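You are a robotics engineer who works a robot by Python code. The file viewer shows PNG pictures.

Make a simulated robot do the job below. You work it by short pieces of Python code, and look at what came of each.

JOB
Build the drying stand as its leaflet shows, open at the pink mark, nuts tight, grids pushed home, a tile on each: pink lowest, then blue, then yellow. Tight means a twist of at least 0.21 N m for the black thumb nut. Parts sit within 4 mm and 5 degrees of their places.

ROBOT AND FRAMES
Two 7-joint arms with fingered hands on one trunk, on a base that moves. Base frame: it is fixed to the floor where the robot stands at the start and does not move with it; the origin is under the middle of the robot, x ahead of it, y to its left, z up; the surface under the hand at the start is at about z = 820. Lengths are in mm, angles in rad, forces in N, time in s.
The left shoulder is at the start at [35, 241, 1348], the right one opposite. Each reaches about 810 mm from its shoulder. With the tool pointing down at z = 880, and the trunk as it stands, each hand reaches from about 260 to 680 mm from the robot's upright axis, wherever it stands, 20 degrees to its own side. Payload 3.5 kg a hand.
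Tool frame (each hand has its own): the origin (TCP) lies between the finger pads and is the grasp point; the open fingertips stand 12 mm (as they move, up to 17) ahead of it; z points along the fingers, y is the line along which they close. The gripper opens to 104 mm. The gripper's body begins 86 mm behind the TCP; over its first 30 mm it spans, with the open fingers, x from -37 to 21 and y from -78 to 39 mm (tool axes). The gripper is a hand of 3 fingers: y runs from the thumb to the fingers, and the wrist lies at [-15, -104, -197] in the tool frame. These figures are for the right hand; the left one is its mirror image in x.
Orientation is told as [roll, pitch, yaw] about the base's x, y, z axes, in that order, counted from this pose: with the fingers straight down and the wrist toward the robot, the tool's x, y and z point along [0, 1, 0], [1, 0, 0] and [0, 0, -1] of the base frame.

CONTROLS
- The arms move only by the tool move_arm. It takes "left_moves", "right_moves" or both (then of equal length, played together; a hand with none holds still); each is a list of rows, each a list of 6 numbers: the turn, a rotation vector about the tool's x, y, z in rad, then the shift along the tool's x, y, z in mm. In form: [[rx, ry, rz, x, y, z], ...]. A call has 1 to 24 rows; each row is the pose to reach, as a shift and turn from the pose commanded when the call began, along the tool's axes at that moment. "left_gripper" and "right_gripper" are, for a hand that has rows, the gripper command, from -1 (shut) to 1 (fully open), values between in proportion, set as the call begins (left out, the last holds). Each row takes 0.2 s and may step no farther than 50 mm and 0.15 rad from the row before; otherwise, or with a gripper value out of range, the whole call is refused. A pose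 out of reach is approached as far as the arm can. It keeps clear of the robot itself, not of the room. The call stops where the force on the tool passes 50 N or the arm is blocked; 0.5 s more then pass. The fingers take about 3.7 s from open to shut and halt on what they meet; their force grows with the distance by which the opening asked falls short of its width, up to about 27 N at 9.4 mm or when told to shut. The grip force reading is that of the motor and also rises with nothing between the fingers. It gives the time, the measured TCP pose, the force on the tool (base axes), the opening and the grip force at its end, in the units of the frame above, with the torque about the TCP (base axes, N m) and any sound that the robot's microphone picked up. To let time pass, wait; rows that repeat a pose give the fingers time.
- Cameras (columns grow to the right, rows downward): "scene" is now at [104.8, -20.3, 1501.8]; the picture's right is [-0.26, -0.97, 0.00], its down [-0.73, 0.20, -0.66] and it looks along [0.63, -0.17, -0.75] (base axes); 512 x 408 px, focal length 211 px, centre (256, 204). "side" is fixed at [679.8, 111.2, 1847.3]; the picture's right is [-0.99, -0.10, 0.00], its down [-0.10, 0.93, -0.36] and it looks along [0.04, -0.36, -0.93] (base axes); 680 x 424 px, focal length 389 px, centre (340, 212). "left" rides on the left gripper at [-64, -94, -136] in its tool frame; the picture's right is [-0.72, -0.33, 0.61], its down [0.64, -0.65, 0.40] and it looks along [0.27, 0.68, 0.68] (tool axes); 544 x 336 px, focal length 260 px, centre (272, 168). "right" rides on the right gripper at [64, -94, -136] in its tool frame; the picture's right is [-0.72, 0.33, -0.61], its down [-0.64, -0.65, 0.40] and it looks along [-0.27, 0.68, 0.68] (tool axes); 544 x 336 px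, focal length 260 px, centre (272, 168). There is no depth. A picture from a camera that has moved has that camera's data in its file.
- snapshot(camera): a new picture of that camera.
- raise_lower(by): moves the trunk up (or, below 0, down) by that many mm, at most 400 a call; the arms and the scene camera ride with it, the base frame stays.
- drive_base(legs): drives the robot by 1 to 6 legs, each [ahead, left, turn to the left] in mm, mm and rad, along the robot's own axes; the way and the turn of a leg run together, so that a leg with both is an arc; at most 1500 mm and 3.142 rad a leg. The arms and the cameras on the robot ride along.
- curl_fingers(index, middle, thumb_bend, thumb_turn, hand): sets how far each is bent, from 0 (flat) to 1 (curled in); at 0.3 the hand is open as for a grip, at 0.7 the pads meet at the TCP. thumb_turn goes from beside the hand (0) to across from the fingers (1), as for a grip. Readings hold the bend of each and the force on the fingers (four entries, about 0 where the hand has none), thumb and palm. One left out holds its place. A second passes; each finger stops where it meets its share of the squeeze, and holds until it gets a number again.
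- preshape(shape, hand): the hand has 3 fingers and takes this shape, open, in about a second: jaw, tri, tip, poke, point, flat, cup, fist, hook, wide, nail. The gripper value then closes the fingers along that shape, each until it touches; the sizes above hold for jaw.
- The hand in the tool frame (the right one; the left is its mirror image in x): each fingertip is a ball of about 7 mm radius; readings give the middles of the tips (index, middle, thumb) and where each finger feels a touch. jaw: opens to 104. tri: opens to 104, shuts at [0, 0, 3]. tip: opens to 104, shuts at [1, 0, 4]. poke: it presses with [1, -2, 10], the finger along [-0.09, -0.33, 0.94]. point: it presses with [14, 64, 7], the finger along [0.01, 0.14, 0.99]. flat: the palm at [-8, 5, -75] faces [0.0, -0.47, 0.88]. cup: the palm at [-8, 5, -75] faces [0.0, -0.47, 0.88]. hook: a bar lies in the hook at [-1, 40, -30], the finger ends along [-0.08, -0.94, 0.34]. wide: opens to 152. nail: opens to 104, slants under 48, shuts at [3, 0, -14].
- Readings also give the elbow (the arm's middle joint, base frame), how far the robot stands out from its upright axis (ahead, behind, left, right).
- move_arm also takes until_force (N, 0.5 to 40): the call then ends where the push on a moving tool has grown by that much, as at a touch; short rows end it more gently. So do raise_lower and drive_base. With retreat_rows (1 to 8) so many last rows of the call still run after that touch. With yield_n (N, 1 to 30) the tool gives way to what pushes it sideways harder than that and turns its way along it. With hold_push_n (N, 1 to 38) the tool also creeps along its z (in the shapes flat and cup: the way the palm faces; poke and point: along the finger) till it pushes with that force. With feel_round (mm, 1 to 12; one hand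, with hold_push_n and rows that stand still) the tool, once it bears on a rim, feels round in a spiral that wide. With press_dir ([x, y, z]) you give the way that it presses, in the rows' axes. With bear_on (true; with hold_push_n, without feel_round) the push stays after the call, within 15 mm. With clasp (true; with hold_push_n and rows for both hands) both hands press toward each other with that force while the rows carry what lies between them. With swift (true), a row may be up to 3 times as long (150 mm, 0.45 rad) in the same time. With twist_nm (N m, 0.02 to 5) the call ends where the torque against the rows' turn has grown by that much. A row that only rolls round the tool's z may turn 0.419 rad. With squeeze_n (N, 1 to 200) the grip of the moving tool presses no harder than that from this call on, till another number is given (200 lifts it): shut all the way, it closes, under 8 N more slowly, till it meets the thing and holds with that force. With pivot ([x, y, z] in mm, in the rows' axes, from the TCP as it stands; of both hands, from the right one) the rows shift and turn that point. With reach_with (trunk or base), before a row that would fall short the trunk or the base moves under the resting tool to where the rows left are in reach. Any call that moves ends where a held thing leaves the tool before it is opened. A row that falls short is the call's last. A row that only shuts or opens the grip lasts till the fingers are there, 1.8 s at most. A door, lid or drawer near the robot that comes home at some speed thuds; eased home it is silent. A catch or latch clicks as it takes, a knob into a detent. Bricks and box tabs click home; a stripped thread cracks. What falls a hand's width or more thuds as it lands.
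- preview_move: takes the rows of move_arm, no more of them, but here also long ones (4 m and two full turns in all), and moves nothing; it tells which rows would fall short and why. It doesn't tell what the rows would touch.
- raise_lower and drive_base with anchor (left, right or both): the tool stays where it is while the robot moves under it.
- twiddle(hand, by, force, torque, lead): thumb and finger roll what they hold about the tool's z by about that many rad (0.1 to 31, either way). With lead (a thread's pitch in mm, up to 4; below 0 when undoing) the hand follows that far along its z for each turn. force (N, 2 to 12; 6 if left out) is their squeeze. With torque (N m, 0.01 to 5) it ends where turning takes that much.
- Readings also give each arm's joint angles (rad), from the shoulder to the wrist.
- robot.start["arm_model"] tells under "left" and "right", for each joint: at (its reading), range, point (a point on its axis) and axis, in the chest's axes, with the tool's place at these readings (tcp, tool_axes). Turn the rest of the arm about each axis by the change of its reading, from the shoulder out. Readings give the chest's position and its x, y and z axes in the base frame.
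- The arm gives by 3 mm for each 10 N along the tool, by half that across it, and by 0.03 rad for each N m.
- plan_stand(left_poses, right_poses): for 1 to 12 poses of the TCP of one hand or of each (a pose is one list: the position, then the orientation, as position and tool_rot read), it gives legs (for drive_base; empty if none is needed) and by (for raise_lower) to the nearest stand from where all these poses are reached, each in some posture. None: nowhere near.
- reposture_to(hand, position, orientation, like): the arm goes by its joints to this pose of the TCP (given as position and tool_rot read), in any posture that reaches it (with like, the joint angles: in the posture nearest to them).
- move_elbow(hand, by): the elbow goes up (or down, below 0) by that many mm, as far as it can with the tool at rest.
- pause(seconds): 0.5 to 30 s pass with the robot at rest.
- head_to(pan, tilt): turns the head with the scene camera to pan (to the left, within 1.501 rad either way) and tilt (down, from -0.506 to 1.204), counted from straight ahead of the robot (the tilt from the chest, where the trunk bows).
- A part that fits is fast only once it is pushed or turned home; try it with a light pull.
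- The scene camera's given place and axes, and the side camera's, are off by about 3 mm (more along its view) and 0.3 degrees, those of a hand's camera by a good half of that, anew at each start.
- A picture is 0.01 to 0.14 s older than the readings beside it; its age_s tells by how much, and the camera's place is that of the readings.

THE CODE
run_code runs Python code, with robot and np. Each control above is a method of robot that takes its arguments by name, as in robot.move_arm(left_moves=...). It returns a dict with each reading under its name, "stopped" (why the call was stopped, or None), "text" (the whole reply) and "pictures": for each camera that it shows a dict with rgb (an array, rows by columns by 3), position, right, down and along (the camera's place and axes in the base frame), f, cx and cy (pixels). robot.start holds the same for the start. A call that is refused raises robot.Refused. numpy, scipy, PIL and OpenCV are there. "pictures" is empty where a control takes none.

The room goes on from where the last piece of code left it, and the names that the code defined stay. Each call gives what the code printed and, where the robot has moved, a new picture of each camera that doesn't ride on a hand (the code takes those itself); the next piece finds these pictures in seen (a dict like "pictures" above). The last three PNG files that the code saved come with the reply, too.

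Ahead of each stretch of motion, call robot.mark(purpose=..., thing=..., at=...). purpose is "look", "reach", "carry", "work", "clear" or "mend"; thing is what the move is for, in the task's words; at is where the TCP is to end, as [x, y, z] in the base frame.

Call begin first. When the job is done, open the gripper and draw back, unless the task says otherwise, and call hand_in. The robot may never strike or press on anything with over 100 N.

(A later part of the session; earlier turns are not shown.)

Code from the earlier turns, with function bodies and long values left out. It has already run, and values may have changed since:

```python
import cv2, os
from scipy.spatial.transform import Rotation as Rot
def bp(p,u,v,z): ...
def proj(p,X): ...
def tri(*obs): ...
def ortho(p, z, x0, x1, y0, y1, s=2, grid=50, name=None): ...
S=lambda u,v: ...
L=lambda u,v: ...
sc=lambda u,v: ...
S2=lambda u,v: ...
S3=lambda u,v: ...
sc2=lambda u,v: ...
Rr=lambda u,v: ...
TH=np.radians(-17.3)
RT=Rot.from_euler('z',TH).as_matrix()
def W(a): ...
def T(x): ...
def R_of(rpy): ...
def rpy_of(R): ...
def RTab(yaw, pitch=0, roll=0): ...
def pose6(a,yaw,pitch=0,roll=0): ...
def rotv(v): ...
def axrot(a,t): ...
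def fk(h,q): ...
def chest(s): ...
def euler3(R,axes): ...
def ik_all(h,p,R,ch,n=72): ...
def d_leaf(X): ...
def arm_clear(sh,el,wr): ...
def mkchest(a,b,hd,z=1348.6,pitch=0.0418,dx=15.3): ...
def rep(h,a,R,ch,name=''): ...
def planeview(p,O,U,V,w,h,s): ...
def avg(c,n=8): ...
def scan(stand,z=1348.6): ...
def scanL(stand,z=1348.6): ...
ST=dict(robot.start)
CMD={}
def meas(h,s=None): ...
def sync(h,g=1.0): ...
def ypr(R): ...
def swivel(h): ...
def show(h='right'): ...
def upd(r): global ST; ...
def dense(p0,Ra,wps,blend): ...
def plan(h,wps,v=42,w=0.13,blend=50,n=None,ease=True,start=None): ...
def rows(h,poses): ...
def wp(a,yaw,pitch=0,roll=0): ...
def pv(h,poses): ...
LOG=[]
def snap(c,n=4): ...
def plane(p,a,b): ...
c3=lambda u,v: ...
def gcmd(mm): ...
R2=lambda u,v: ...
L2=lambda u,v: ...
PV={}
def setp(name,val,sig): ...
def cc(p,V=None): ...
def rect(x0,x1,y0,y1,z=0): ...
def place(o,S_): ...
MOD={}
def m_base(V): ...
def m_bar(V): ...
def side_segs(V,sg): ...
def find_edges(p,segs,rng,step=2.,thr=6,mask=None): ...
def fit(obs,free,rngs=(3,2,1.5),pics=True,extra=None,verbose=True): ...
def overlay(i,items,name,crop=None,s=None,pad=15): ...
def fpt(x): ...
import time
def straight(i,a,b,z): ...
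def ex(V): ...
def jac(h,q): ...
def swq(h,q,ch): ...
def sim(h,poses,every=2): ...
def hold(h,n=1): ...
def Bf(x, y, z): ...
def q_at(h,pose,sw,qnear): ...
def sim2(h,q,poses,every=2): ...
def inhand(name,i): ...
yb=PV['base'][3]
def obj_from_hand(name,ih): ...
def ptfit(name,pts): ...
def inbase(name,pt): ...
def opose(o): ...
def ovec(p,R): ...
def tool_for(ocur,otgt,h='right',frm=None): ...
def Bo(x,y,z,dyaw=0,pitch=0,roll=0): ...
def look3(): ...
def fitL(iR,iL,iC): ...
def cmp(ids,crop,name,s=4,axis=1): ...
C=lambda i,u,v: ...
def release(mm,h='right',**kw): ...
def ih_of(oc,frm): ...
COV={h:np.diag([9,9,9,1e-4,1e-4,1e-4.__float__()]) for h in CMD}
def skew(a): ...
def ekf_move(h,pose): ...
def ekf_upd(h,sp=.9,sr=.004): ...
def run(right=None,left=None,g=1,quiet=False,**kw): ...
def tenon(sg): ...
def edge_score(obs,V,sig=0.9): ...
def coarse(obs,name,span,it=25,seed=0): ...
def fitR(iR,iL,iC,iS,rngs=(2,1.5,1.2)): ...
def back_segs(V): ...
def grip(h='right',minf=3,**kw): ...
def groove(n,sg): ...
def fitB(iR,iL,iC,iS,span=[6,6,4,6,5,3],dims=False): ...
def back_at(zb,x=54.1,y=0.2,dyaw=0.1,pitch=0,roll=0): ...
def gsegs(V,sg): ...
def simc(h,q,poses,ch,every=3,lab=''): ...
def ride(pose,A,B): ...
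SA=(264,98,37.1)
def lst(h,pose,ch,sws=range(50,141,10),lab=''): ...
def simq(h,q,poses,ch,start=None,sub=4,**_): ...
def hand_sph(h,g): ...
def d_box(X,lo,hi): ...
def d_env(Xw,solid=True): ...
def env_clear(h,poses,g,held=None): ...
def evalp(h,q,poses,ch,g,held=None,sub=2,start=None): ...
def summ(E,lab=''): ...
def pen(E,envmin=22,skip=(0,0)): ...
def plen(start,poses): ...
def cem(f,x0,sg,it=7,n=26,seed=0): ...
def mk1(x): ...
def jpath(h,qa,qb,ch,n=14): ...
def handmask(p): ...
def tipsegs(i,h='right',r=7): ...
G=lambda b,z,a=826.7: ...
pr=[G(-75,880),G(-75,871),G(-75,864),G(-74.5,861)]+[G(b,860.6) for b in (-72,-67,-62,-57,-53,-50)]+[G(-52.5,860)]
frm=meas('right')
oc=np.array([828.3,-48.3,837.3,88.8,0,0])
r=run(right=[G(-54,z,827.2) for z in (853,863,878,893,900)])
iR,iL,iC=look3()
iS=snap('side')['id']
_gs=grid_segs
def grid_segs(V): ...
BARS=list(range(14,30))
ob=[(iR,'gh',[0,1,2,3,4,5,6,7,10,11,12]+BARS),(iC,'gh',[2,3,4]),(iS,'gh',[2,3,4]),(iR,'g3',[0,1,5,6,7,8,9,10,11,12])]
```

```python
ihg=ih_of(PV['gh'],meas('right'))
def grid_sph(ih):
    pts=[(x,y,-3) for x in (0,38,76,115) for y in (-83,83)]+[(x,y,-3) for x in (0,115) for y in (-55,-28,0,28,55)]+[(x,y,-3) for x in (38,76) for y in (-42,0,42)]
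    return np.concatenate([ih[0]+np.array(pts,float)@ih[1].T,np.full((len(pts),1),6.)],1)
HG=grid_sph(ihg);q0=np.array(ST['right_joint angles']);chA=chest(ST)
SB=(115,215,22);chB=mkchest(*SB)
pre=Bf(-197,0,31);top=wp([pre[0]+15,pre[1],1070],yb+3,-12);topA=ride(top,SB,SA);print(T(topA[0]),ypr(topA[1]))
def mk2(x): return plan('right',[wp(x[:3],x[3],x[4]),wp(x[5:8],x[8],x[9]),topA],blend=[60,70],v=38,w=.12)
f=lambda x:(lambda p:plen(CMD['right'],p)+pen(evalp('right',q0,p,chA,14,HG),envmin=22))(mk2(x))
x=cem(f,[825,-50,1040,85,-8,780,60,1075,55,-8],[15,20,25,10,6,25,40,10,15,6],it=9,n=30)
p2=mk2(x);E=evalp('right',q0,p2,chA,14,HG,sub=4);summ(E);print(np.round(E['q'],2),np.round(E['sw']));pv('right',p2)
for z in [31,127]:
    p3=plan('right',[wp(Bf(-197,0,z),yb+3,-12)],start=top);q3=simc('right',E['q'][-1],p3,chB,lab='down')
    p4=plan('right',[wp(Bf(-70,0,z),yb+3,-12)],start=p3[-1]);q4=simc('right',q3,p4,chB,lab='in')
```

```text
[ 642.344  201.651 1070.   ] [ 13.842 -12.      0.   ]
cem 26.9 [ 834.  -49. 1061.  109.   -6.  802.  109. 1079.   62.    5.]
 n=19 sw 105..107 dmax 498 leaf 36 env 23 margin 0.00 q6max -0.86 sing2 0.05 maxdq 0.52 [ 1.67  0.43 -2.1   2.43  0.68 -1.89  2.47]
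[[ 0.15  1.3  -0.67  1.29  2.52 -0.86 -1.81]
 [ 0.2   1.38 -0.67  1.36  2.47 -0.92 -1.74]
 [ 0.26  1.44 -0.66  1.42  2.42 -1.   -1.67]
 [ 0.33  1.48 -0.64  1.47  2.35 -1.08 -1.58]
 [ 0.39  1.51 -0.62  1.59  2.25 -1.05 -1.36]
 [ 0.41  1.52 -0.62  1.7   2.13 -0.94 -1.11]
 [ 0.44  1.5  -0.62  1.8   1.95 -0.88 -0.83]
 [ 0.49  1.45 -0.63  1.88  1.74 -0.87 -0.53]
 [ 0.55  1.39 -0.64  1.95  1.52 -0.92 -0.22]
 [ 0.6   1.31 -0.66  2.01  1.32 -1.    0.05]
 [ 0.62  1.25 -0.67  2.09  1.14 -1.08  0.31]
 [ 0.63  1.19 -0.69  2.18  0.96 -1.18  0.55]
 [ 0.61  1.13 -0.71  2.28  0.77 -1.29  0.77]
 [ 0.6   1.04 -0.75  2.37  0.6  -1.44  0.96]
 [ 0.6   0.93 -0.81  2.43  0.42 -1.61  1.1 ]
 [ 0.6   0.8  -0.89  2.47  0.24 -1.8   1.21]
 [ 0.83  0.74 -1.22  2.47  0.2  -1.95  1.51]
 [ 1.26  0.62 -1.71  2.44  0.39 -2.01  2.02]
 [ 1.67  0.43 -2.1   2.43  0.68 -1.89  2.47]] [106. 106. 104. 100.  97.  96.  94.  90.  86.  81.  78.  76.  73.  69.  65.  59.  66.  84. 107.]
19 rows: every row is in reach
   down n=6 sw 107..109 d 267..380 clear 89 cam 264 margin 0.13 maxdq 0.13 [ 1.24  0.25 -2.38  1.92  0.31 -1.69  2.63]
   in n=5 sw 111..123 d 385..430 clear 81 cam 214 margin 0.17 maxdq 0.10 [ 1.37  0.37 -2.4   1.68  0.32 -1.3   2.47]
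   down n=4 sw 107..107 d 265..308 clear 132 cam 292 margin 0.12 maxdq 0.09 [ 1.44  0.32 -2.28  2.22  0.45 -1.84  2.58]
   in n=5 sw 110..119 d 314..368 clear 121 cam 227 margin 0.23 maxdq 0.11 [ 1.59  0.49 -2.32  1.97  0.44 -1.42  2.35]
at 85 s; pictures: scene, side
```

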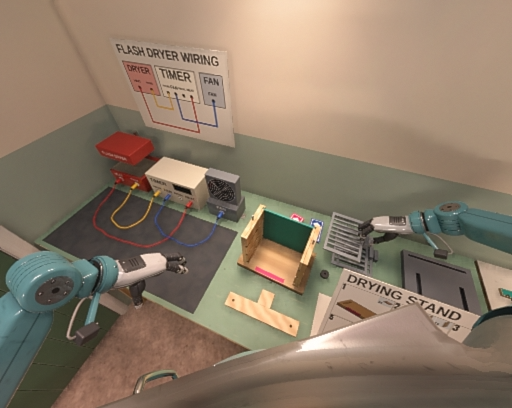

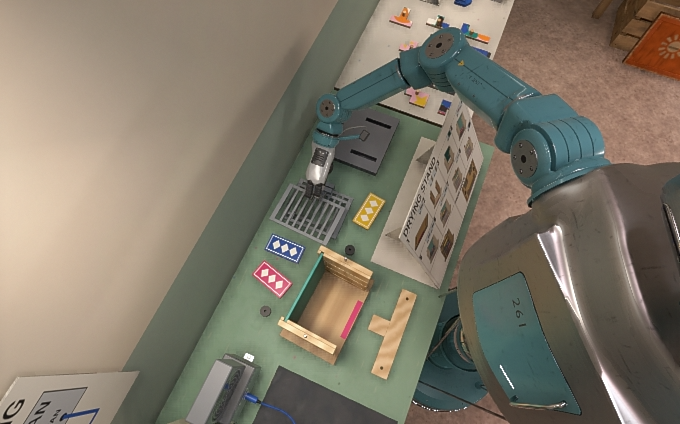

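```python
def seq(x,z=31):
    tA=wp([x[5],x[6],1072],x[7],-12);SB=tuple(x[8:11]);chB=mkchest(*SB)
    pa=plan('right',[wp(x[:3],x[3],x[4]),tA],blend=[80],v=38,w=.12);tB=ride(tA,SA,SB)
    pd=[ride(tA,SA,tuple(np.array(SA)+(np.array(SB)-SA)*t)) for t in (.25,.5,.75,1)]
    pre=Bf(-199,0,z)
    pb=plan('right',[wp([pre[0]-8,pre[1]+5,1066],yb+3+x[11],-12),wp([pre[0]-8,pre[1],pre[2]+20],yb+3,-12)],start=tB,blend=35,v=38,w=.12)
    pc_=plan('right',[wp(Bf(-70,0,z),yb+3,-12)],start=pb[-1])
    Ea=evalp('right',q0,pa,chA,14,HG);Eb=evalp('right',Ea['q'][-1],pb,chB,14,HG,start=tB);Ec=evalp('right',Eb['q'][-1],pc_,chB,14,None,start=pb[-1])
    ed=env_clear('right',[tA]+pd,14,HG).min()
    cd=min(swq('right',Ea['q'][-1],mkchest(*(np.array(SA)+(np.array(SB)-SA)*t)))[2] for t in (.25,.5,.75))
    wx=min(fk('right',q)[2][5][0] for q in Eb['q'])+15
    pl=T(ride(CMD['left'],SA,SB)[0])
    c=plen(CMD['right'],pa)+plen(tB,pb)+np.hypot(SB[0]-SA[0],SB[1]-SA[1])/60+abs(SB[2]-SA[2])/15+pen(Ea)+pen(Eb,envmin=12)+pen(Ec,envmin=-99)+.5*max(0,25-ed)+.3*max(0,40-cd)+.2*max(0,245-wx)+.05*max(0,pl[1]-500)+.1*max(0,410-pl[1])+.05*max(0,340-pl[0])+.2*max(0,abs(x[4]+12)-8)+.2*max(0,x[3]-92)
    return c,pa,pb,pc_,Ea,Eb,Ec,ed,cd,wx,pl
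t0=time.time()
x=cem(lambda x:seq(x)[0],[825,-50,1060,88,-8,730,180,45,100,230,18,5],[12,15,12,5,4,30,30,12,25,50,8,5],it=11,n=36);print(time.time()-t0)
c,pa,pb,pc_,Ea,Eb,Ec,ed,cd,wx,pl=seq(x);summ(Ea);summ(Eb);summ(Ec);print(ed,cd,wx,pl);print(np.round(Ea['sw']),np.round(Eb['sw']),np.round(Ec['sw']))
c,_,_,_,_,Eb3,Ec3,*_=seq(x,127);summ(Eb3);summ(Ec3)
```

```text
cem 29.2 [ 849.  -56. 1053.   91.   -1.  786.  199.   72.   57.  204.   15.   13.]
22.797367811203003
 n=12 sw 106..70 dmax 495 leaf 84 env 17 margin 0.34 q6max -0.72 sing2 0.00 maxdq 0.23 [ 0.6   1.05 -0.68  2.01  1.04 -0.85  0.15]
 n=12 sw 68..36 dmax 405 leaf 129 env 9 margin 0.21 q6max -0.90 sing2 0.55 maxdq 0.23 [ 0.34  0.34 -1.08  1.8  -0.42 -1.47  1.4 ]
 n=5 sw 38..46 dmax 490 leaf 102 env 19 margin 0.58 q6max -1.13 sing2 1.23 maxdq 0.14 [ 0.57  0.29 -0.98  1.34 -0.24 -1.13  1.33]
29.026231506669447 61.85779716327849 276.1327453468981 [337.169 435.359 998.948]
[107. 108. 109. 107. 103.  98.  93.  88.  83.  78.  72.  70.] [69. 65. 60. 54. 49. 44. 41. 40. 39. 38. 37. 36.] [38. 41. 44. 45. 46.]
 n=9 sw 68..36 dmax 345 leaf 130 env 10 margin 0.20 q6max -0.91 sing2 0.56 maxdq 0.24 [ 0.43  0.34 -1.03  2.07 -0.32 -1.75  1.24]
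 n=5 sw 38..44 dmax 438 leaf 128 env 54 margin 0.31 q6max -1.39 sing2 1.21 maxdq 0.13 [ 0.62  0.35 -0.89  1.64 -0.12 -1.39  1.17]
at 85 s; pictures: none, as the robot has not moved
```

```python
for x in [np.array([830,-53,1064,90,-9,775,195,68,70,210,15,12.]),np.array([835,-55,1066,90,-7,780,198,70,65,208,15,12.])]:
    c,pa,pb,pc_,Ea,Eb,Ec,ed,cd,wx,pl=seq(x);print(c);summ(Ea);summ(Eb);summ(Ec);print(ed,cd,wx,pl);print(np.round(Ea['env']),np.round(Eb['env']))
pv('right',pa)
```

```text
231.6389283760692
 n=12 sw 107..144 dmax 495 leaf 104 env 17 margin 0.12 q6max 0.38 sing2 0.02 maxdq 0.32 [-0.85  2.45  0.2   2.09  2.66  0.38 -0.64]
 n=11 sw 147..119 dmax 326 leaf 135 env 9 margin 0.00 q6max 2.01 sing2 0.95 maxdq 0.41 [-1.15  2.57  0.88  2.5   2.86  2.01 -0.75]
 n=5 sw 120..123 dmax 330 leaf 184 env 19 margin 0.00 q6max 2.01 sing2 0.99 maxdq 0.16 [-1.15  2.57  0.8   2.13  2.86  1.73 -0.72]
29.575066917017757 95.89758286191949 232.4363343915024 [351.96  439.525 998.948]
[25. 25. 25. 25. 25. 25. 21. 18. 17. 28. 34. 34. 36. 37. 38. 39. 40. 42. 43. 45. 46. 44. 41. 38.] [31. 30. 29. 28. 31. 35. 37. 41. 48. 51. 43. 35. 19. 11. 10.  9.  9. 10. 12. 14. 14. 15.]
36.12621985423416
 n=12 sw 107..62 dmax 495 leaf 49 env 18 margin 0.23 q6max -0.58 sing2 0.00 maxdq 0.39 [ 0.45  0.95 -0.49  2.05  0.95 -0.97  0.15]
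 n=11 sw 59..28 dmax 400 leaf 132 env 9 margin 0.18 q6max -1.03 sing2 0.66 maxdq 0.23 [ 0.23  0.3  -0.98  1.82 -0.5  -1.43  1.31]
 n=5 sw 30..38 dmax 485 leaf 104 env 19 margin 0.61 q6max -1.12 sing2 1.27 maxdq 0.13 [ 0.49  0.26 -0.87  1.37 -0.3  -1.12  1.25]
29.580237799951746 32.570135142551365 268.53746682909446 [346.96  437.525 998.948]
[25. 25. 26. 26. 26. 27. 23. 21. 18. 28. 30. 30. 32. 33. 34. 36. 37. 39. 41. 42. 44. 45. 42. 39.] [31. 30. 29. 30. 31. 36. 37. 41. 47. 51. 45. 39. 22. 12. 10.  9.  9. 10. 12. 14. 14. 15.]
12 rows: every row is in reach
at 85 s; pictures: scene, side
```

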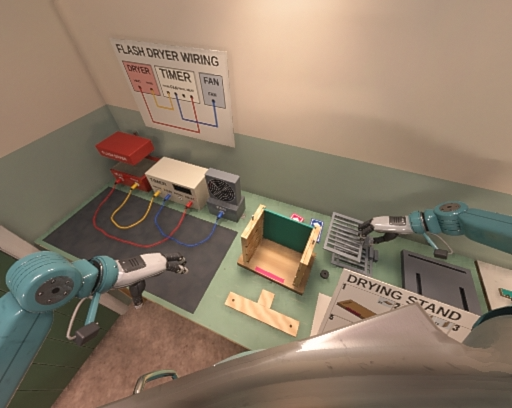

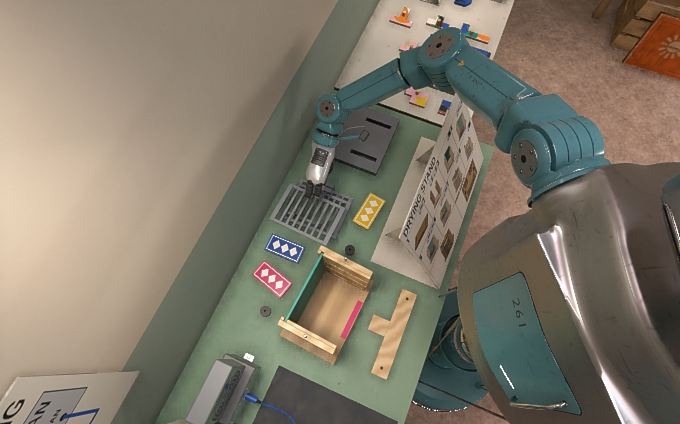

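```python
tA=wp([782,198,1074],70,-12)
for sw in [85,90,95,100]:
    xq=q_at('right',CMD['right'],sw,q0);print(sw,xq[2][2]-ST['right_elbow'][2])
    for via in [wp([832,-56,1068],90,-10),wp([842,-58,1068],90,-6)]:
        pa=plan('right',[via,tA],blend=[65],v=38,w=.12);summ(evalp('right',xq[0],pa,chA,14,HG,sub=4),'   ')
```

```text
85 -45.457520517473085
    n=12 sw 87..144 dmax 495 leaf 55 env 24 margin 0.12 q6max 0.33 sing2 0.05 maxdq 0.39 [-0.85  2.45  0.2   2.05  2.55  0.33 -0.55]
    n=12 sw 87..144 dmax 495 leaf 56 env 22 margin 0.12 q6max 0.33 sing2 0.01 maxdq 0.32 [-0.85  2.45  0.2   2.05  2.55  0.33 -0.55]
90 -34.93055696038823
    n=12 sw 92..122 dmax 495 leaf 68 env 24 margin 0.11 q6max -0.22 sing2 0.04 maxdq 0.75 [-1.03  2.15  0.56  2.05  0.37 -0.29  1.4 ]
    n=12 sw 92..144 dmax 495 leaf 68 env 22 margin 0.12 q6max 0.33 sing2 0.01 maxdq 0.44 [-0.85  2.45  0.2   2.05  2.55  0.33 -0.55]
95 -24.44026619172064
    n=12 sw 97..144 dmax 495 leaf 80 env 24 margin 0.11 q6max 0.33 sing2 0.04 maxdq 0.47 [-0.86  2.44  0.2   2.05  2.56  0.33 -0.56]
    n=12 sw 97..138 dmax 495 leaf 81 env 22 margin 0.12 q6max 0.29 sing2 0.06 maxdq 0.22 [-0.88  2.37  0.27  2.05  2.74  0.29 -0.8 ]
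100 -14.06648565843011
    n=12 sw 102..62 dmax 495 leaf 52 env 24 margin 0.12 q6max -0.49 sing2 0.02 maxdq 0.55 [ 0.47  0.96 -0.5   2.05  0.96 -0.97  0.15]
    n=12 sw 102..138 dmax 495 leaf 93 env 22 margin 0.12 q6max 0.29 sing2 0.04 maxdq 0.23 [-0.88  2.37  0.27  2.05  2.74  0.29 -0.8 ]
at 85 s; pictures: none, as the robot has not moved
```

```python
def front(E): return (np.sin(E['q'][:,0])*np.cos(E['q'][:,1])).min(),np.cos(E['q'][:,1]).min()
def mk3(x,start=None): return plan('right',[wp(x[:3],x[3],x[4],x[5]),wp(x[6:9],x[9],x[10],x[11]),wp([x[12],x[13],1076],x[14],-12)],blend=[70,80],v=38,w=.12,start=start)
def f(x):
    p=mk3(x);E=evalp('right',q0,p,chA,14,HG)
    return plen(CMD['right'],p)+pen(E,envmin=20)+80*max(0,.2-front(E)[1])+.15*(abs(x[5])+abs(x[11])+abs(x[4]+12)+abs(x[10]+12))/2+.02*abs(x[12]-780)+.02*abs(x[13]-200)+.05*(x[14]-70)
x=cem(f,[850,-45,1055,92,-6,0,850,80,1080,90,-8,0,790,200,72],[12,15,12,6,5,7,12,30,8,6,5,7,15,15,6],it=14,n=40)
pa=mk3(x);E=evalp('right',q0,pa,chA,14,HG,sub=4);summ(E);print(np.round(E['q'],2),np.round(E['env']),np.round(E['sw']))
```

```text
cem 13.8 [ 849.  -36. 1042.  103.  -15.    3.  841.  151. 1092.   88.   -1.   -0.  781.  203.   79.]
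 n=12 sw 104..75 dmax 503 leaf 97 env 15 margin 0.34 q6max -0.77 sing2 0.20 maxdq 0.23 [ 0.75  1.1  -0.85  1.96  1.23 -0.77 -0.03]
[[ 0.16  1.29 -0.67  1.26  2.53 -0.88 -1.81]
 [ 0.22  1.33 -0.66  1.28  2.5  -0.97 -1.76]
 [ 0.3   1.36 -0.66  1.3   2.46 -1.06 -1.7 ]
 [ 0.39  1.37 -0.65  1.34  2.4  -1.12 -1.59]
 [ 0.48  1.36 -0.65  1.42  2.29 -1.11 -1.42]
 [ 0.57  1.33 -0.68  1.51  2.14 -1.06 -1.21]
 [ 0.67  1.28 -0.72  1.59  1.97 -1.03 -0.98]
 [ 0.77  1.21 -0.76  1.65  1.79 -1.03 -0.75]
 [ 0.84  1.14 -0.8   1.71  1.63 -1.01 -0.54]
 [ 0.84  1.1  -0.83  1.8   1.49 -0.95 -0.33]
 [ 0.77  1.1  -0.85  1.92  1.31 -0.81 -0.12]
 [ 0.75  1.1  -0.85  1.96  1.23 -0.77 -0.03]] [25. 25. 25. 25. 24. 24. 18. 16. 15. 15. 19. 23. 23. 24. 25. 23. 24. 24. 29. 34. 44. 42. 40. 39.] [105. 103. 100.  95.  91.  86.  82.  78.  75.  74.  75.  75.]
at 85 s; pictures: none, as the robot has not moved
```

```python
print('wall',T(bp(cc(LOG[58]),0,58/2.5,820)),T(bp(cc(LOG[58]),365/2.5,350/2.5,820)),T(bp(cc(LOG[75]),215/2.5,40/2.5,820)))
XC=np.array([845,-38,1046,102,-14,2,838,151,1092,88,-3,0,783,203,78.])
pa=mk3(XC);E=evalp('right',q0,pa,chA,14,HG,sub=4);summ(E);pv('right',pa)
SB=(62,210,15);tA=pa[-1]
pd=[ride(tA,SA,tuple(np.array(SA)+(np.array(SB)-SA)*t)) for t in np.linspace(0,1,9)]
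print(np.round(env_clear('right',pd,14,HG)),[round(swq('right',E['q'][-1],mkchest(*(np.array(SA)+(np.array(SB)-SA)*t)))[2]) for t in (.25,.5,.75)],T(pd[-1][0]),ypr(pd[-1][1]))
assert E['env'].min()>14 and E['q'][:,1].max()<1.45
r=run(right=pa);print(r['right_fingertips'],r.get('right_touch'))
iR=snap('right')['id'];cmp([85,iR],(110,100,380,300),'a.png',3,0)
```

```text
wall [953.278 -23.431 820.   ] [ 950.78  -190.388  820.   ] [954.978 477.733 820.   ]
 n=12 sw 105..74 dmax 501 leaf 98 env 18 margin 0.33 q6max -0.78 sing2 0.16 maxdq 0.25 [ 0.73  1.09 -0.83  1.97  1.2  -0.78  0.01]
12 rows: every row is in reach
[37. 34. 33. 33. 34. 37. 34. 34. 34. 37. 36. 33. 33. 33. 34. 36.] [81, 101, 98] [ 582.372  112.025 1076.   ] [ 55.9 -12.    0. ]
right t=88.4 tab [ 783.9  202.5 1075.6] ypr [ 78.2 -12.3   0.2] F [-0.4 -0.2 -0.1] M [-0.01  0.02 -0.04] gap 9.5 grip 20.0 ff [11.6, 6.8, 0.1, 0.1, 18.2, 0.0]
   q [0.724, 1.091, -0.822, 1.96, 1.213, -0.777, -0.01] swivel 75 d 371 clear 105 chest z 1348.9 stopped None
[[4.1, 10.2, 2.9], [-12.2, 10.9, 3.6], [-1.4, -12.2, 2.4]] [[5.1, 6.9, 3.0], [-12.8, 6.0, 3.6], [-0.8, -6.5, 3.3]]
at 88 s; pictures: scene, side, a.png
```

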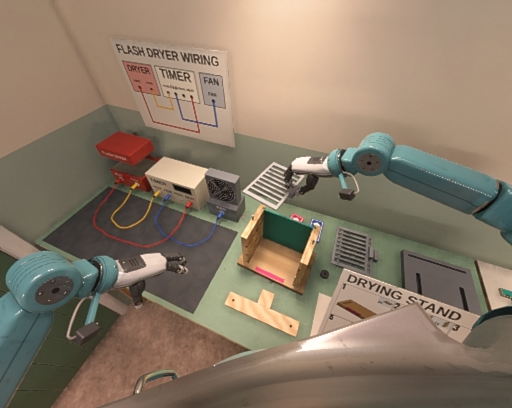

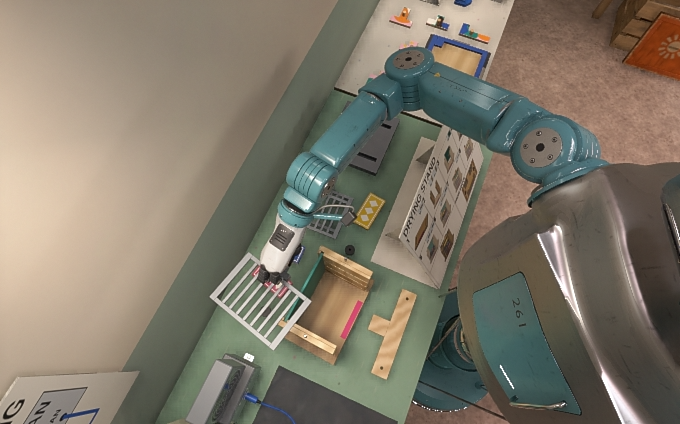

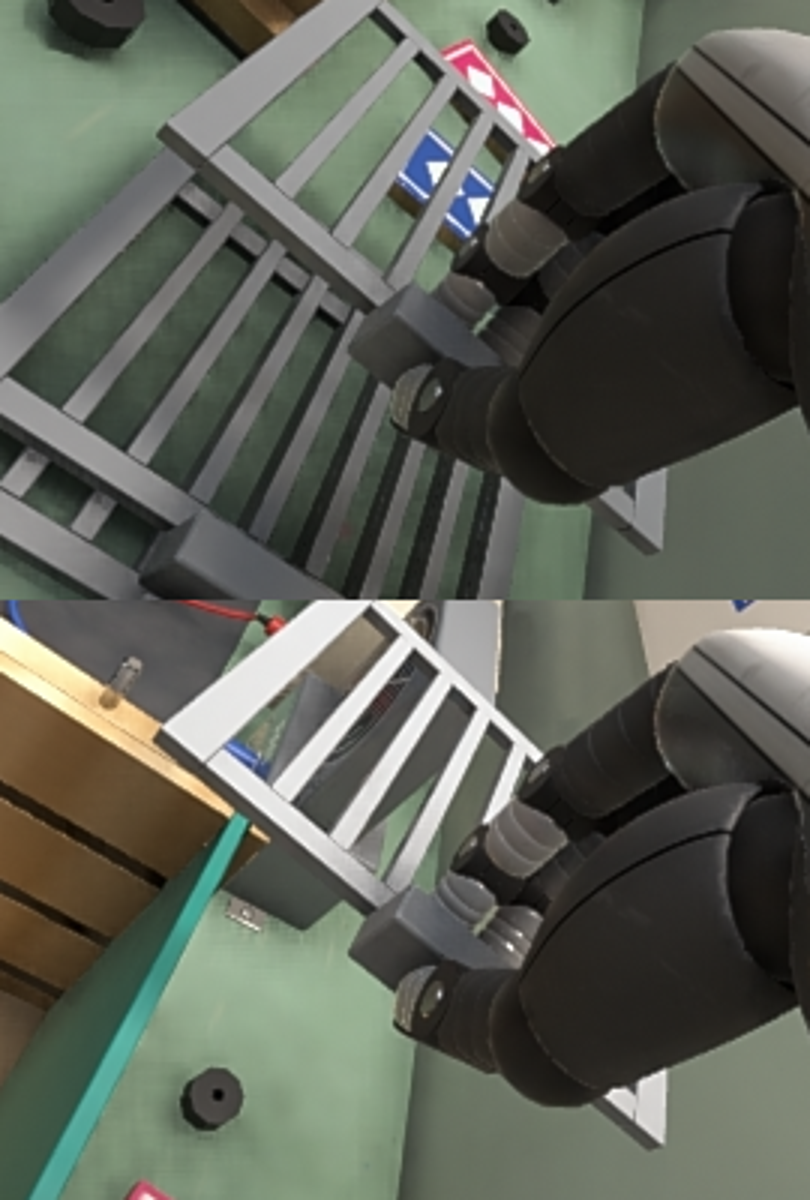

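```python
_de=d_env
def d_env(Xw,solid=True): return np.minimum(_de(Xw),951-(Xw@RT)[:,0])
def stand_now():
    c,Rc=chest(ST);hd=np.arctan2(Rc[1,0],Rc[0,0]);p=T(c-15.3*np.array([np.cos(hd),np.sin(hd),0]));return (p[0],p[1],np.degrees(hd-TH))
def leg_to(A,B):
    th=np.radians(B[2]-A[2]) or 1e-9;d=Rot.from_euler('z',-np.radians(A[2])).apply([B[0]-A[0],B[1]-A[1],0])[:2]
    Vf=lambda th:np.array([[np.sin(th)/th,-(1-np.cos(th))/th],[(1-np.cos(th))/th,np.sin(th)/th]])
    v=np.linalg.solve(Vf(th),d);path=[]
    for t in np.linspace(1e-6,1,11):
        e=Rot.from_euler('z',np.radians(A[2])).apply(list(Vf(th*t)@v*t)+[0]);path.append((A[0]+e[0],A[1]+e[1],A[2]+np.degrees(th*t)))
    return [float(v[0]),float(v[1]),float(th)],path
def drive_check(B,g=14,held=None):
    A=stand_now();leg,path=leg_to(A,B)
    o=dict(right=env_clear('right',[ride(CMD['right'],A,s) for s in path],g,held).min(),left=env_clear('left',[ride(CMD['left'],A,s) for s in path],ST['left_finger_gap']).min(),arm=min(swq('right',ST['right_joint angles'],mkchest(*s,z=ST['chest position'][2]))[2] for s in path))
    print('drive',np.round(A,1),'->',B,np.round(leg,2),{k:round(v) for k,v in o.items()});return leg,min(o.values())
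def drive(leg,**kw):
    A=stand_now();r=upd(robot.drive_base(legs=[leg],**kw));B=stand_now()
    for h in CMD:
        CMD[h]=ride(CMD[h],A,B);COV[h]=np.diag([4,4,2,6e-6,6e-6,1e-5]);ekf_upd(h)
    print('stand',np.round(B,1),r['stopped']);show();return r
SB=(62,240,15)
leg,c=drive_check(SB,14,HG);assert c>25
r=drive(leg);show('left')
iR,iL,iC=look3();iS=snap('side')['id'];print(iR)
obj_from_hand('gh',ihg)
ob=[(iR,'gh',[0,1,2,3,4,5,6,7,10,11,12]+BARS),(iC,'gh',[2,3,4]),(iS,'gh',[2,3,4])]
coarse(ob,'gh',[3,3,3,3,4,3],it=20);fit(ob,['gh'],rngs=(2,1.2));ihg=ih_of(PV['gh'],meas('right'));HG=grid_sph(ihg)
overlay(iL,['gh','sLf','sRf',('base',[0,1,2,3]),'bar'],'a.png')
```

```text
drive [264.3  98.3  37.2] -> (62, 240, 15) [-120.08  217.62   -0.39] {'right': 33, 'left': 141, 'arm': 82}
stand [ 62.1 239.   14.9] None
right t=90.5 tab [ 583.   137.6 1075.4] ypr [ 55.7 -12.   -0.1] F [-0.2 -0.5  0.1] M [-0.03  0.   -0.03] gap 9.4 grip 20.0 ff [10.7, 6.9, 0.0, 0.0, 17.4, 0.0]
   q [0.726, 1.089, -0.824, 1.963, 1.199, -0.784, 0.002] swivel 75 d 371 clear 116 chest z 1348.0 stopped None
left t=90.5 tab [345.2 466.8 999.2] ypr [-44.8   0.1  -0. ] F [-0.4  0.8  0.3] M [-0.03 -0.02 -0.01] gap 103.5 grip 0.0 ff [0.1, 0.1, 0.0, 0.0, 0.0, 0.0]
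   q [0.122, 0.59, -0.356, 2.267, 0.86, -1.415, -0.307] swivel 39 d 298 clear 541 chest z 1348.0 stopped None
90
coarse [ 0.1 -0.6 -0.5  3.  -1.2 -0.6]
gh [589.41, 140.91, 1064.73, 55.76, -1.7, -0.76] +-[0.32, 0.33, 0.56, 0.12, 0.16, 0.14]
pic90 [0.817, 0.2124, 0.6508, -0.0005, 0.0017, -0.0002] 
pic92 [0.1176, 0.0067, 0.0064, -0.0001, 0.0007, 0.0002] 
rms [(90, 'gh', 0.16), (92, 'gh', 0.14), (93, 'gh', 0.31)]
at 91 s; pictures: scene, side, a.png
```

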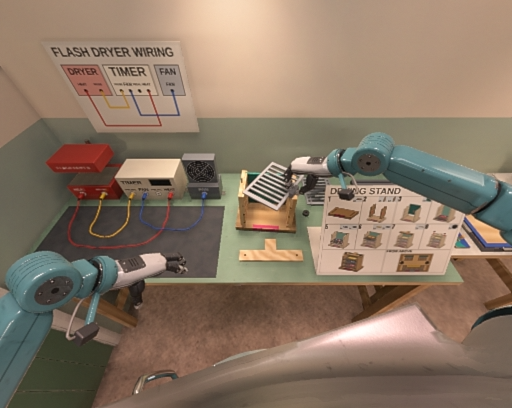

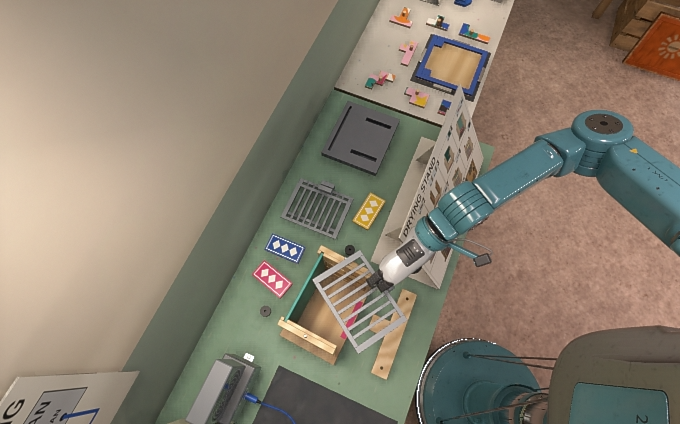

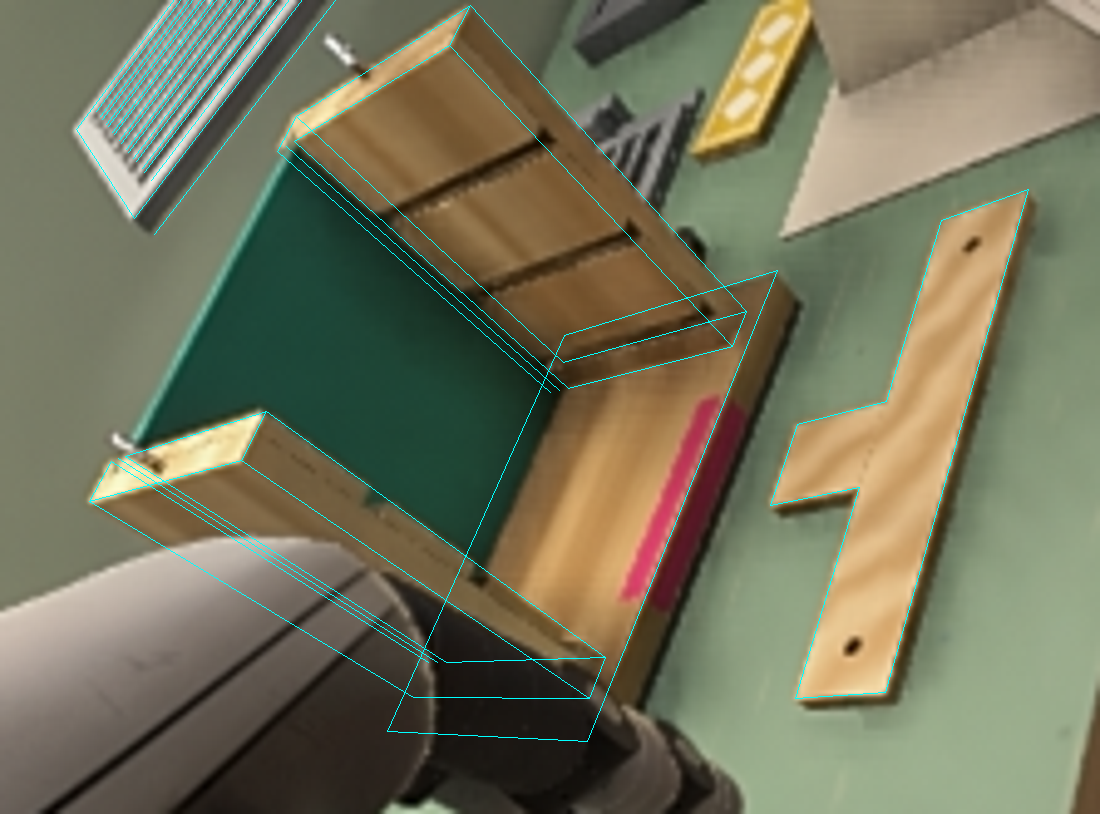

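```python
def grid_at(gap,lv,dy=0.2,dz=0,dyaw=0,pitch=0,roll=0):
    # pose with the middle of the rear edge `gap` mm in front of the sides, centred in groove lv
    p,R=opose(Bo(-65-gap,dy,PV['gr'][lv]+dz,dyaw,pitch,roll));return ovec(p+R@[-PV['grid_d'][0],0,PV['grid_d'][2]/2],R)
oc=PV['gh'].copy();frm=meas('right')
t_hi=tool_for(oc,grid_at(32,0,dz=195,dyaw=6),frm=frm);t_lo=tool_for(oc,grid_at(24,0,dz=18),frm=frm);t_pre=tool_for(oc,grid_at(9,0),frm=frm)
pb=plan('right',[t_hi,t_lo,t_pre],blend=[35,15],v=36,w=.12)
E=evalp('right',np.array(ST['right_joint angles']),pb,chest(ST),14,HG,sub=4);summ(E);print(np.round(E['env']));pv('right',pb)
assert E['cl'].min()>40 and E['env'][:-4].min()>10
r=run(right=pb);print(r['right_fingertips'])
def lmask(p):
    m=np.zeros((336,544),np.uint8)
    poly=np.array([(0,385),(300,300),(430,262),(505,278),(620,335),(695,400),(650,470),(600,470),(660,630),(790,690),(870,790),(870,840),(0,840)])/2.5
    cv2.fillPoly(m,[poly.astype(np.int32)],1);p['mask']=m
def look4():
    a,b,c=look3();lmask(LOG[b]);return a,b,c,snap('side')['id']
iR,iL,iC,iS=look4();print(iR)
obj_from_hand('gh',ihg)
def mouth(n,sg,lv):
    z=PV['gr'][lv]-160.6;h=PV['gr'][3]/2;a,b=-6*sg,-12.5*sg
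    return place(PV[n],[[[-65,b,z+h],[-65,a,z+h]],[[-65,a,z+h],[-65,a,z-h]],[[-65,a,z-h],[-65,b,z-h]]])
MM=[mouth('sLf',1,0),mouth('sRf',-1,0)]
overlay(iR,[('gh',range(14)),('base',[0]),'bar']+MM,'a.png',crop=(60,20,440,336));overlay(iL,[('gh',range(14))]+MM,'b.png');overlay(iC,[('gh',range(14))]+MM,'c.png')
```

```text
n=15 sw 74..42 dmax 408 leaf 124 env 2 margin 0.10 q6max -0.80 sing2 0.48 maxdq 0.26 [ 0.35  0.42 -1.09  1.79 -0.36 -1.44  1.48]
[35. 35. 36. 39. 43. 42. 43. 45. 49. 46. 45. 46. 49. 50. 48. 47. 39. 33. 21. 17. 17. 17. 17. 17. 18. 18. 14. 10.  7.  3.]
15 rows: every row is in reach
  off by [ 2.687 -1.551 -5.152]
right t=93.9 tab [497.4 218.3 868.3] ypr [ -4.4 -10.3   0.6] F [-0.2  0.4 -0.3] M [0.03 0.04 0.01] gap 8.5 grip 19.6 ff [11.2, 7.2, 0.1, 0.1, 18.4, 0.0]
   q [0.391, 0.433, -1.152, 1.765, -0.333, -1.436, 1.532] swivel 46 d 413 clear 175 chest z 1347.7 stopped None
[[7.6, 9.9, 2.6], [-11.0, 11.2, 4.0], [-0.3, -10.8, 2.5]]
94
at 94 s; pictures: scene, side, a.png, b.png, c.png
```

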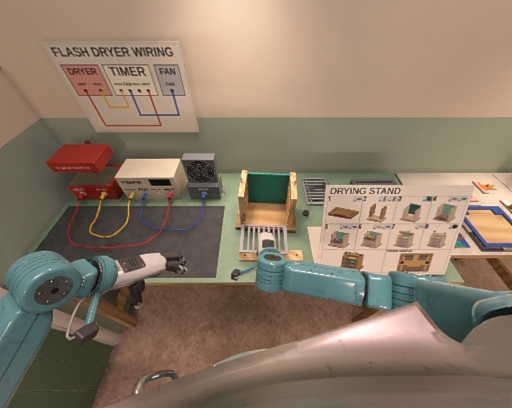

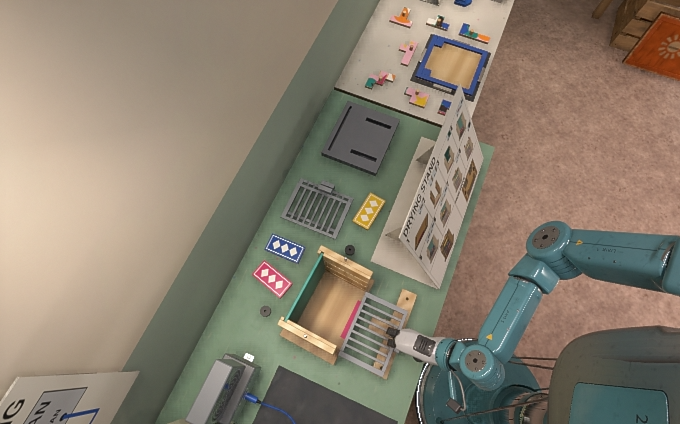

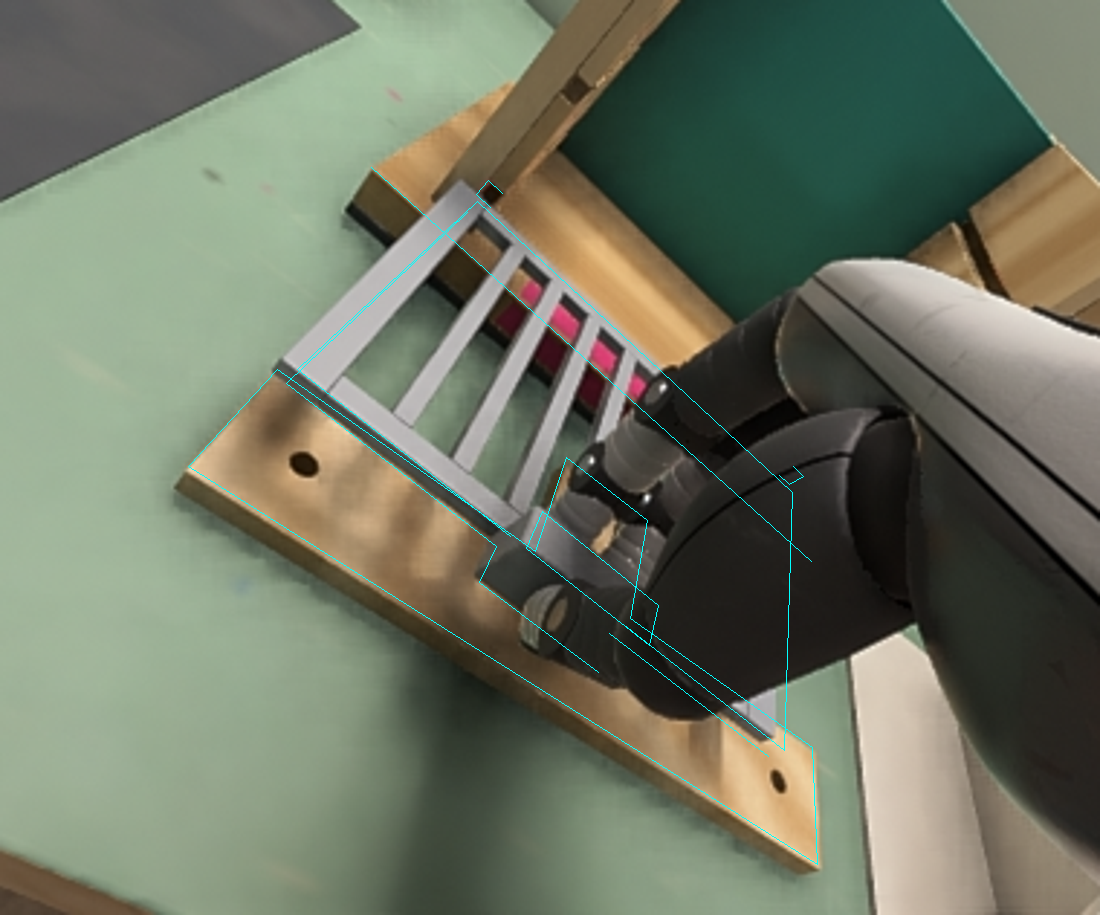

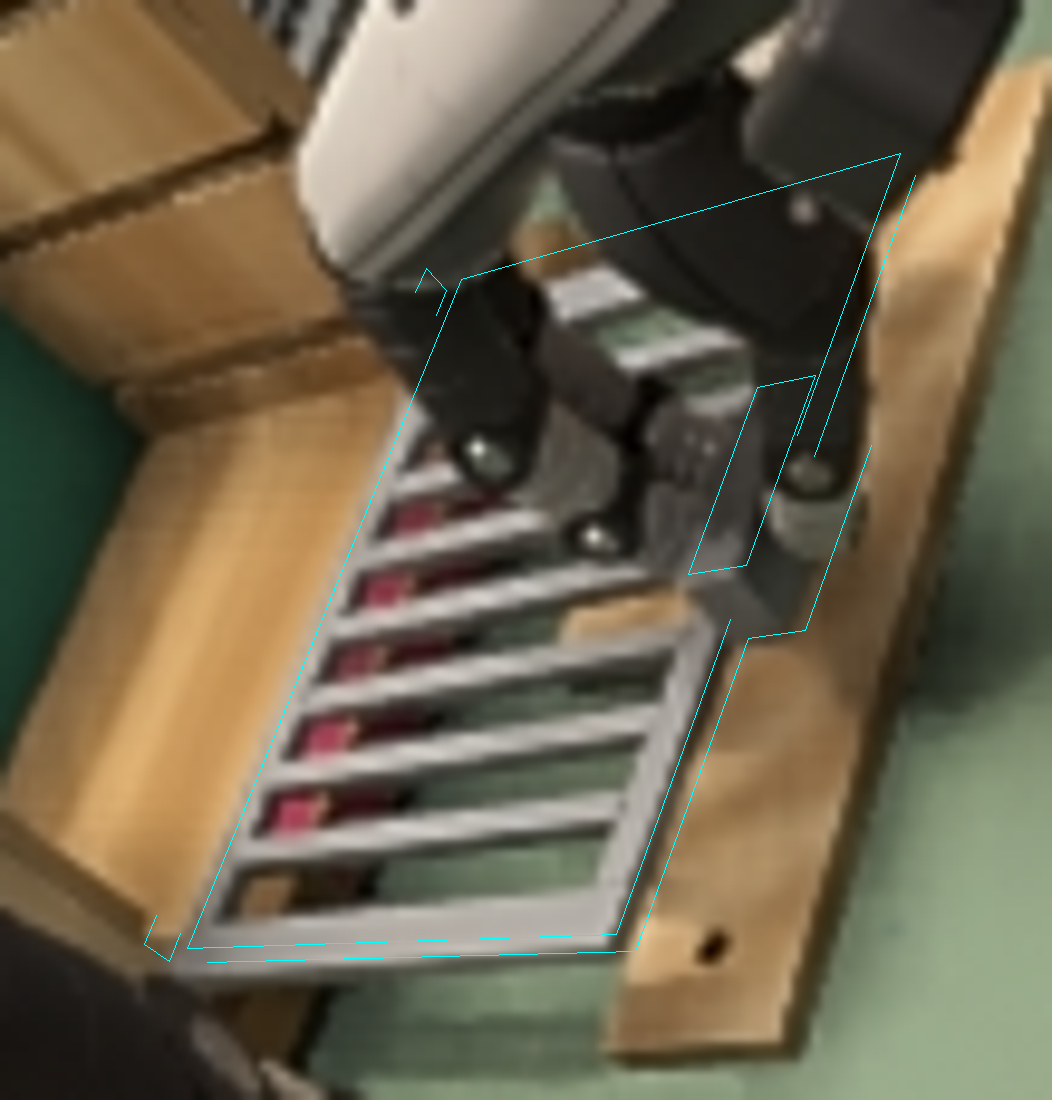

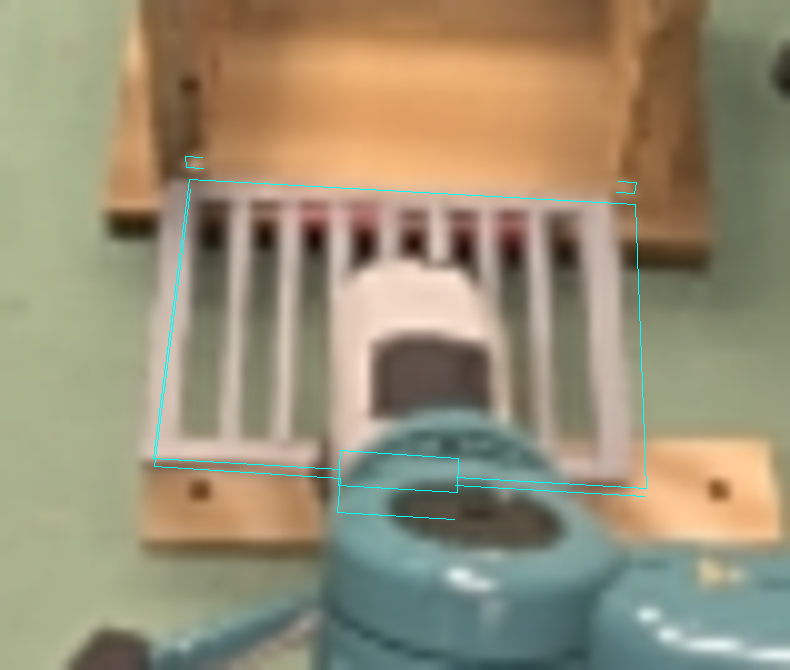

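```python
def armmask(i,g=14):
    p=LOG[i];m=p.get('mask');m=np.zeros(p['rgb'].shape[:2],np.uint8) if m is None else m
    pp,R=meas('right',p['st']);q=cc(p);S_=hand_sph('right',g);X=pp+S_[:,:3]@R.T;rr=S_[:,3]
    c,Rc=chest(p['st']);J=fk('right',p['st']['right_joint angles'])[2]@Rc.T+c
    X=np.concatenate([X,J[[3,1]]]);rr=np.concatenate([rr,[50,50]]);uv=proj(q,X);rp=(rr+2)*q['f']/((X-q['position'])@q['along'])
    for a,b in [(0,3),(1,4),(3,5),(4,6),(5,7),(6,7),(7,8),(8,9),(9,13),(2,10),(10,11),(11,12),(12,8),(13,14),(15,16),(16,13),(14,17),(17,18)]:
        if min(rp[a],rp[b])<=0 or max(rp[a],rp[b])>200: continue
        for t in np.linspace(0,1,9): cv2.circle(m,tuple(int(v) for v in uv[a]+t*(uv[b]-uv[a])),int(rp[a]+t*(rp[b]-rp[a])+1),1,-1)
    p['mask']=m
def grid_report(lv):
    d,w,t=PV['grid_d'][:3];z=PV['gr'][lv]
    for n,pt,ref in [('rearL',[d,w/2,-t/2],[-65,w/2+.2,z]),('rearR',[d,-w/2,-t/2],[-65,-w/2+.2,z]),('front',[0,0,-t/2],[-65,.2,z])]: print(n,np.round(inbase('gh',pt)-ref,1),end=' ')
    print('yaw %.2f pitch %.2f roll %.2f'%(PV['gh'][3]-PV['base'][3],PV['gh'][4],PV['gh'][5]))
def fitG(ids,lv,span=[3,3,3,2,2,2],it=18,pic=True):
    iR,iL,iC,iS=ids
    for i in (iL,iC,iS): armmask(i)
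    ob=[(iR,'gh',[0,1,2,3,4,5,6,7,10,11,12]+BARS[:10]),(iL,'gh',[1,2,3,4,12,13,14]),(iC,'gh',[2,3,4]+BARS),(iS,'gh',[0,1,2,3,4]+BARS),
        (iR,'sLf',[5]),(iR,'gR',None),(iR,'mat',[0,1]),(iR,'bar',[0]),(iL,'sLf',[2,4,5]),(iL,'sRf',[0,1,2,4,5]),(iL,'bar',[0,1]),(iL,'gR',None),(iC,'base',[1,3]),(iC,'sLf',[0,1,2]),(iC,'sRf',[0,1,2]),(iC,'bar',[0])]
    if span: coarse([ob[0],(iL,'gh',[1,2,3,13]),(iS,'gh',[0,1,2,3,4])],'gh',span,it=it)
    fit(ob,['gh'],rngs=(1.5,1.2,1.0));grid_report(lv)
    if pic:
        MM=[mouth('sLf',1,lv),mouth('sRf',-1,lv)];u=proj(cc(LOG[iR]),MM[0][1][0]).astype(int)
        overlay(iR,[('gh',range(14))]+MM,'a.png',crop=(max(0,u[0]-75),max(0,u[1]-30),u[0]+55,u[1]+100));overlay(iL,[('gh',range(14))]+MM,'b.png')
fitG((iR,iL,iC,iS),0,span=[4,5,4,4,3,2],it=25)
```

```text
coarse [ 0.4  3.7  1.7  2.5 -0.7  1.1]
gh [504.24, 218.06, 858.66, -1.81, -0.27, 1.5] +-[0.22, 0.14, 0.26, 0.1, 0.14, 0.13]
pic94 [0.0252, -0.436, 1.2878, 0.0011, -0.0002, -0.0004] 
pic95 [0.0267, -0.4743, 0.2726, -0.0002, 0.0011, -0.0006] 
pic96 [0.0158, -0.0138, -0.1396, -0.0002, 0.0001, -0.0002] 
rms [(94, 'gh', 0.21), (95, 'gh', 0.2), (96, 'gh', 0.21), (97, 'gh', 0.1), (94, 'sLf', 0.23), (94, 'gR', 0.65), (94, 'mat', 0.07), (94, 'bar', 0.14), (95, 'sLf', 0.18), (95, 'sRf', 0.21), (95, 'bar', 0.12), (95, 'gR', 0.16), (96, 'base', 0.16), (96, 'sLf', 0.2), (96, 'sRf', 0.19), (96, 'bar', 0.32)]
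rearL [-9.   7.1 -1.1] rearR [-2.   7.3 -5.5] front [-120.2    2.3   -3.8] yaw 2.44 pitch -0.27 roll 1.50
at 94 s; pictures: a.png, b.png
```

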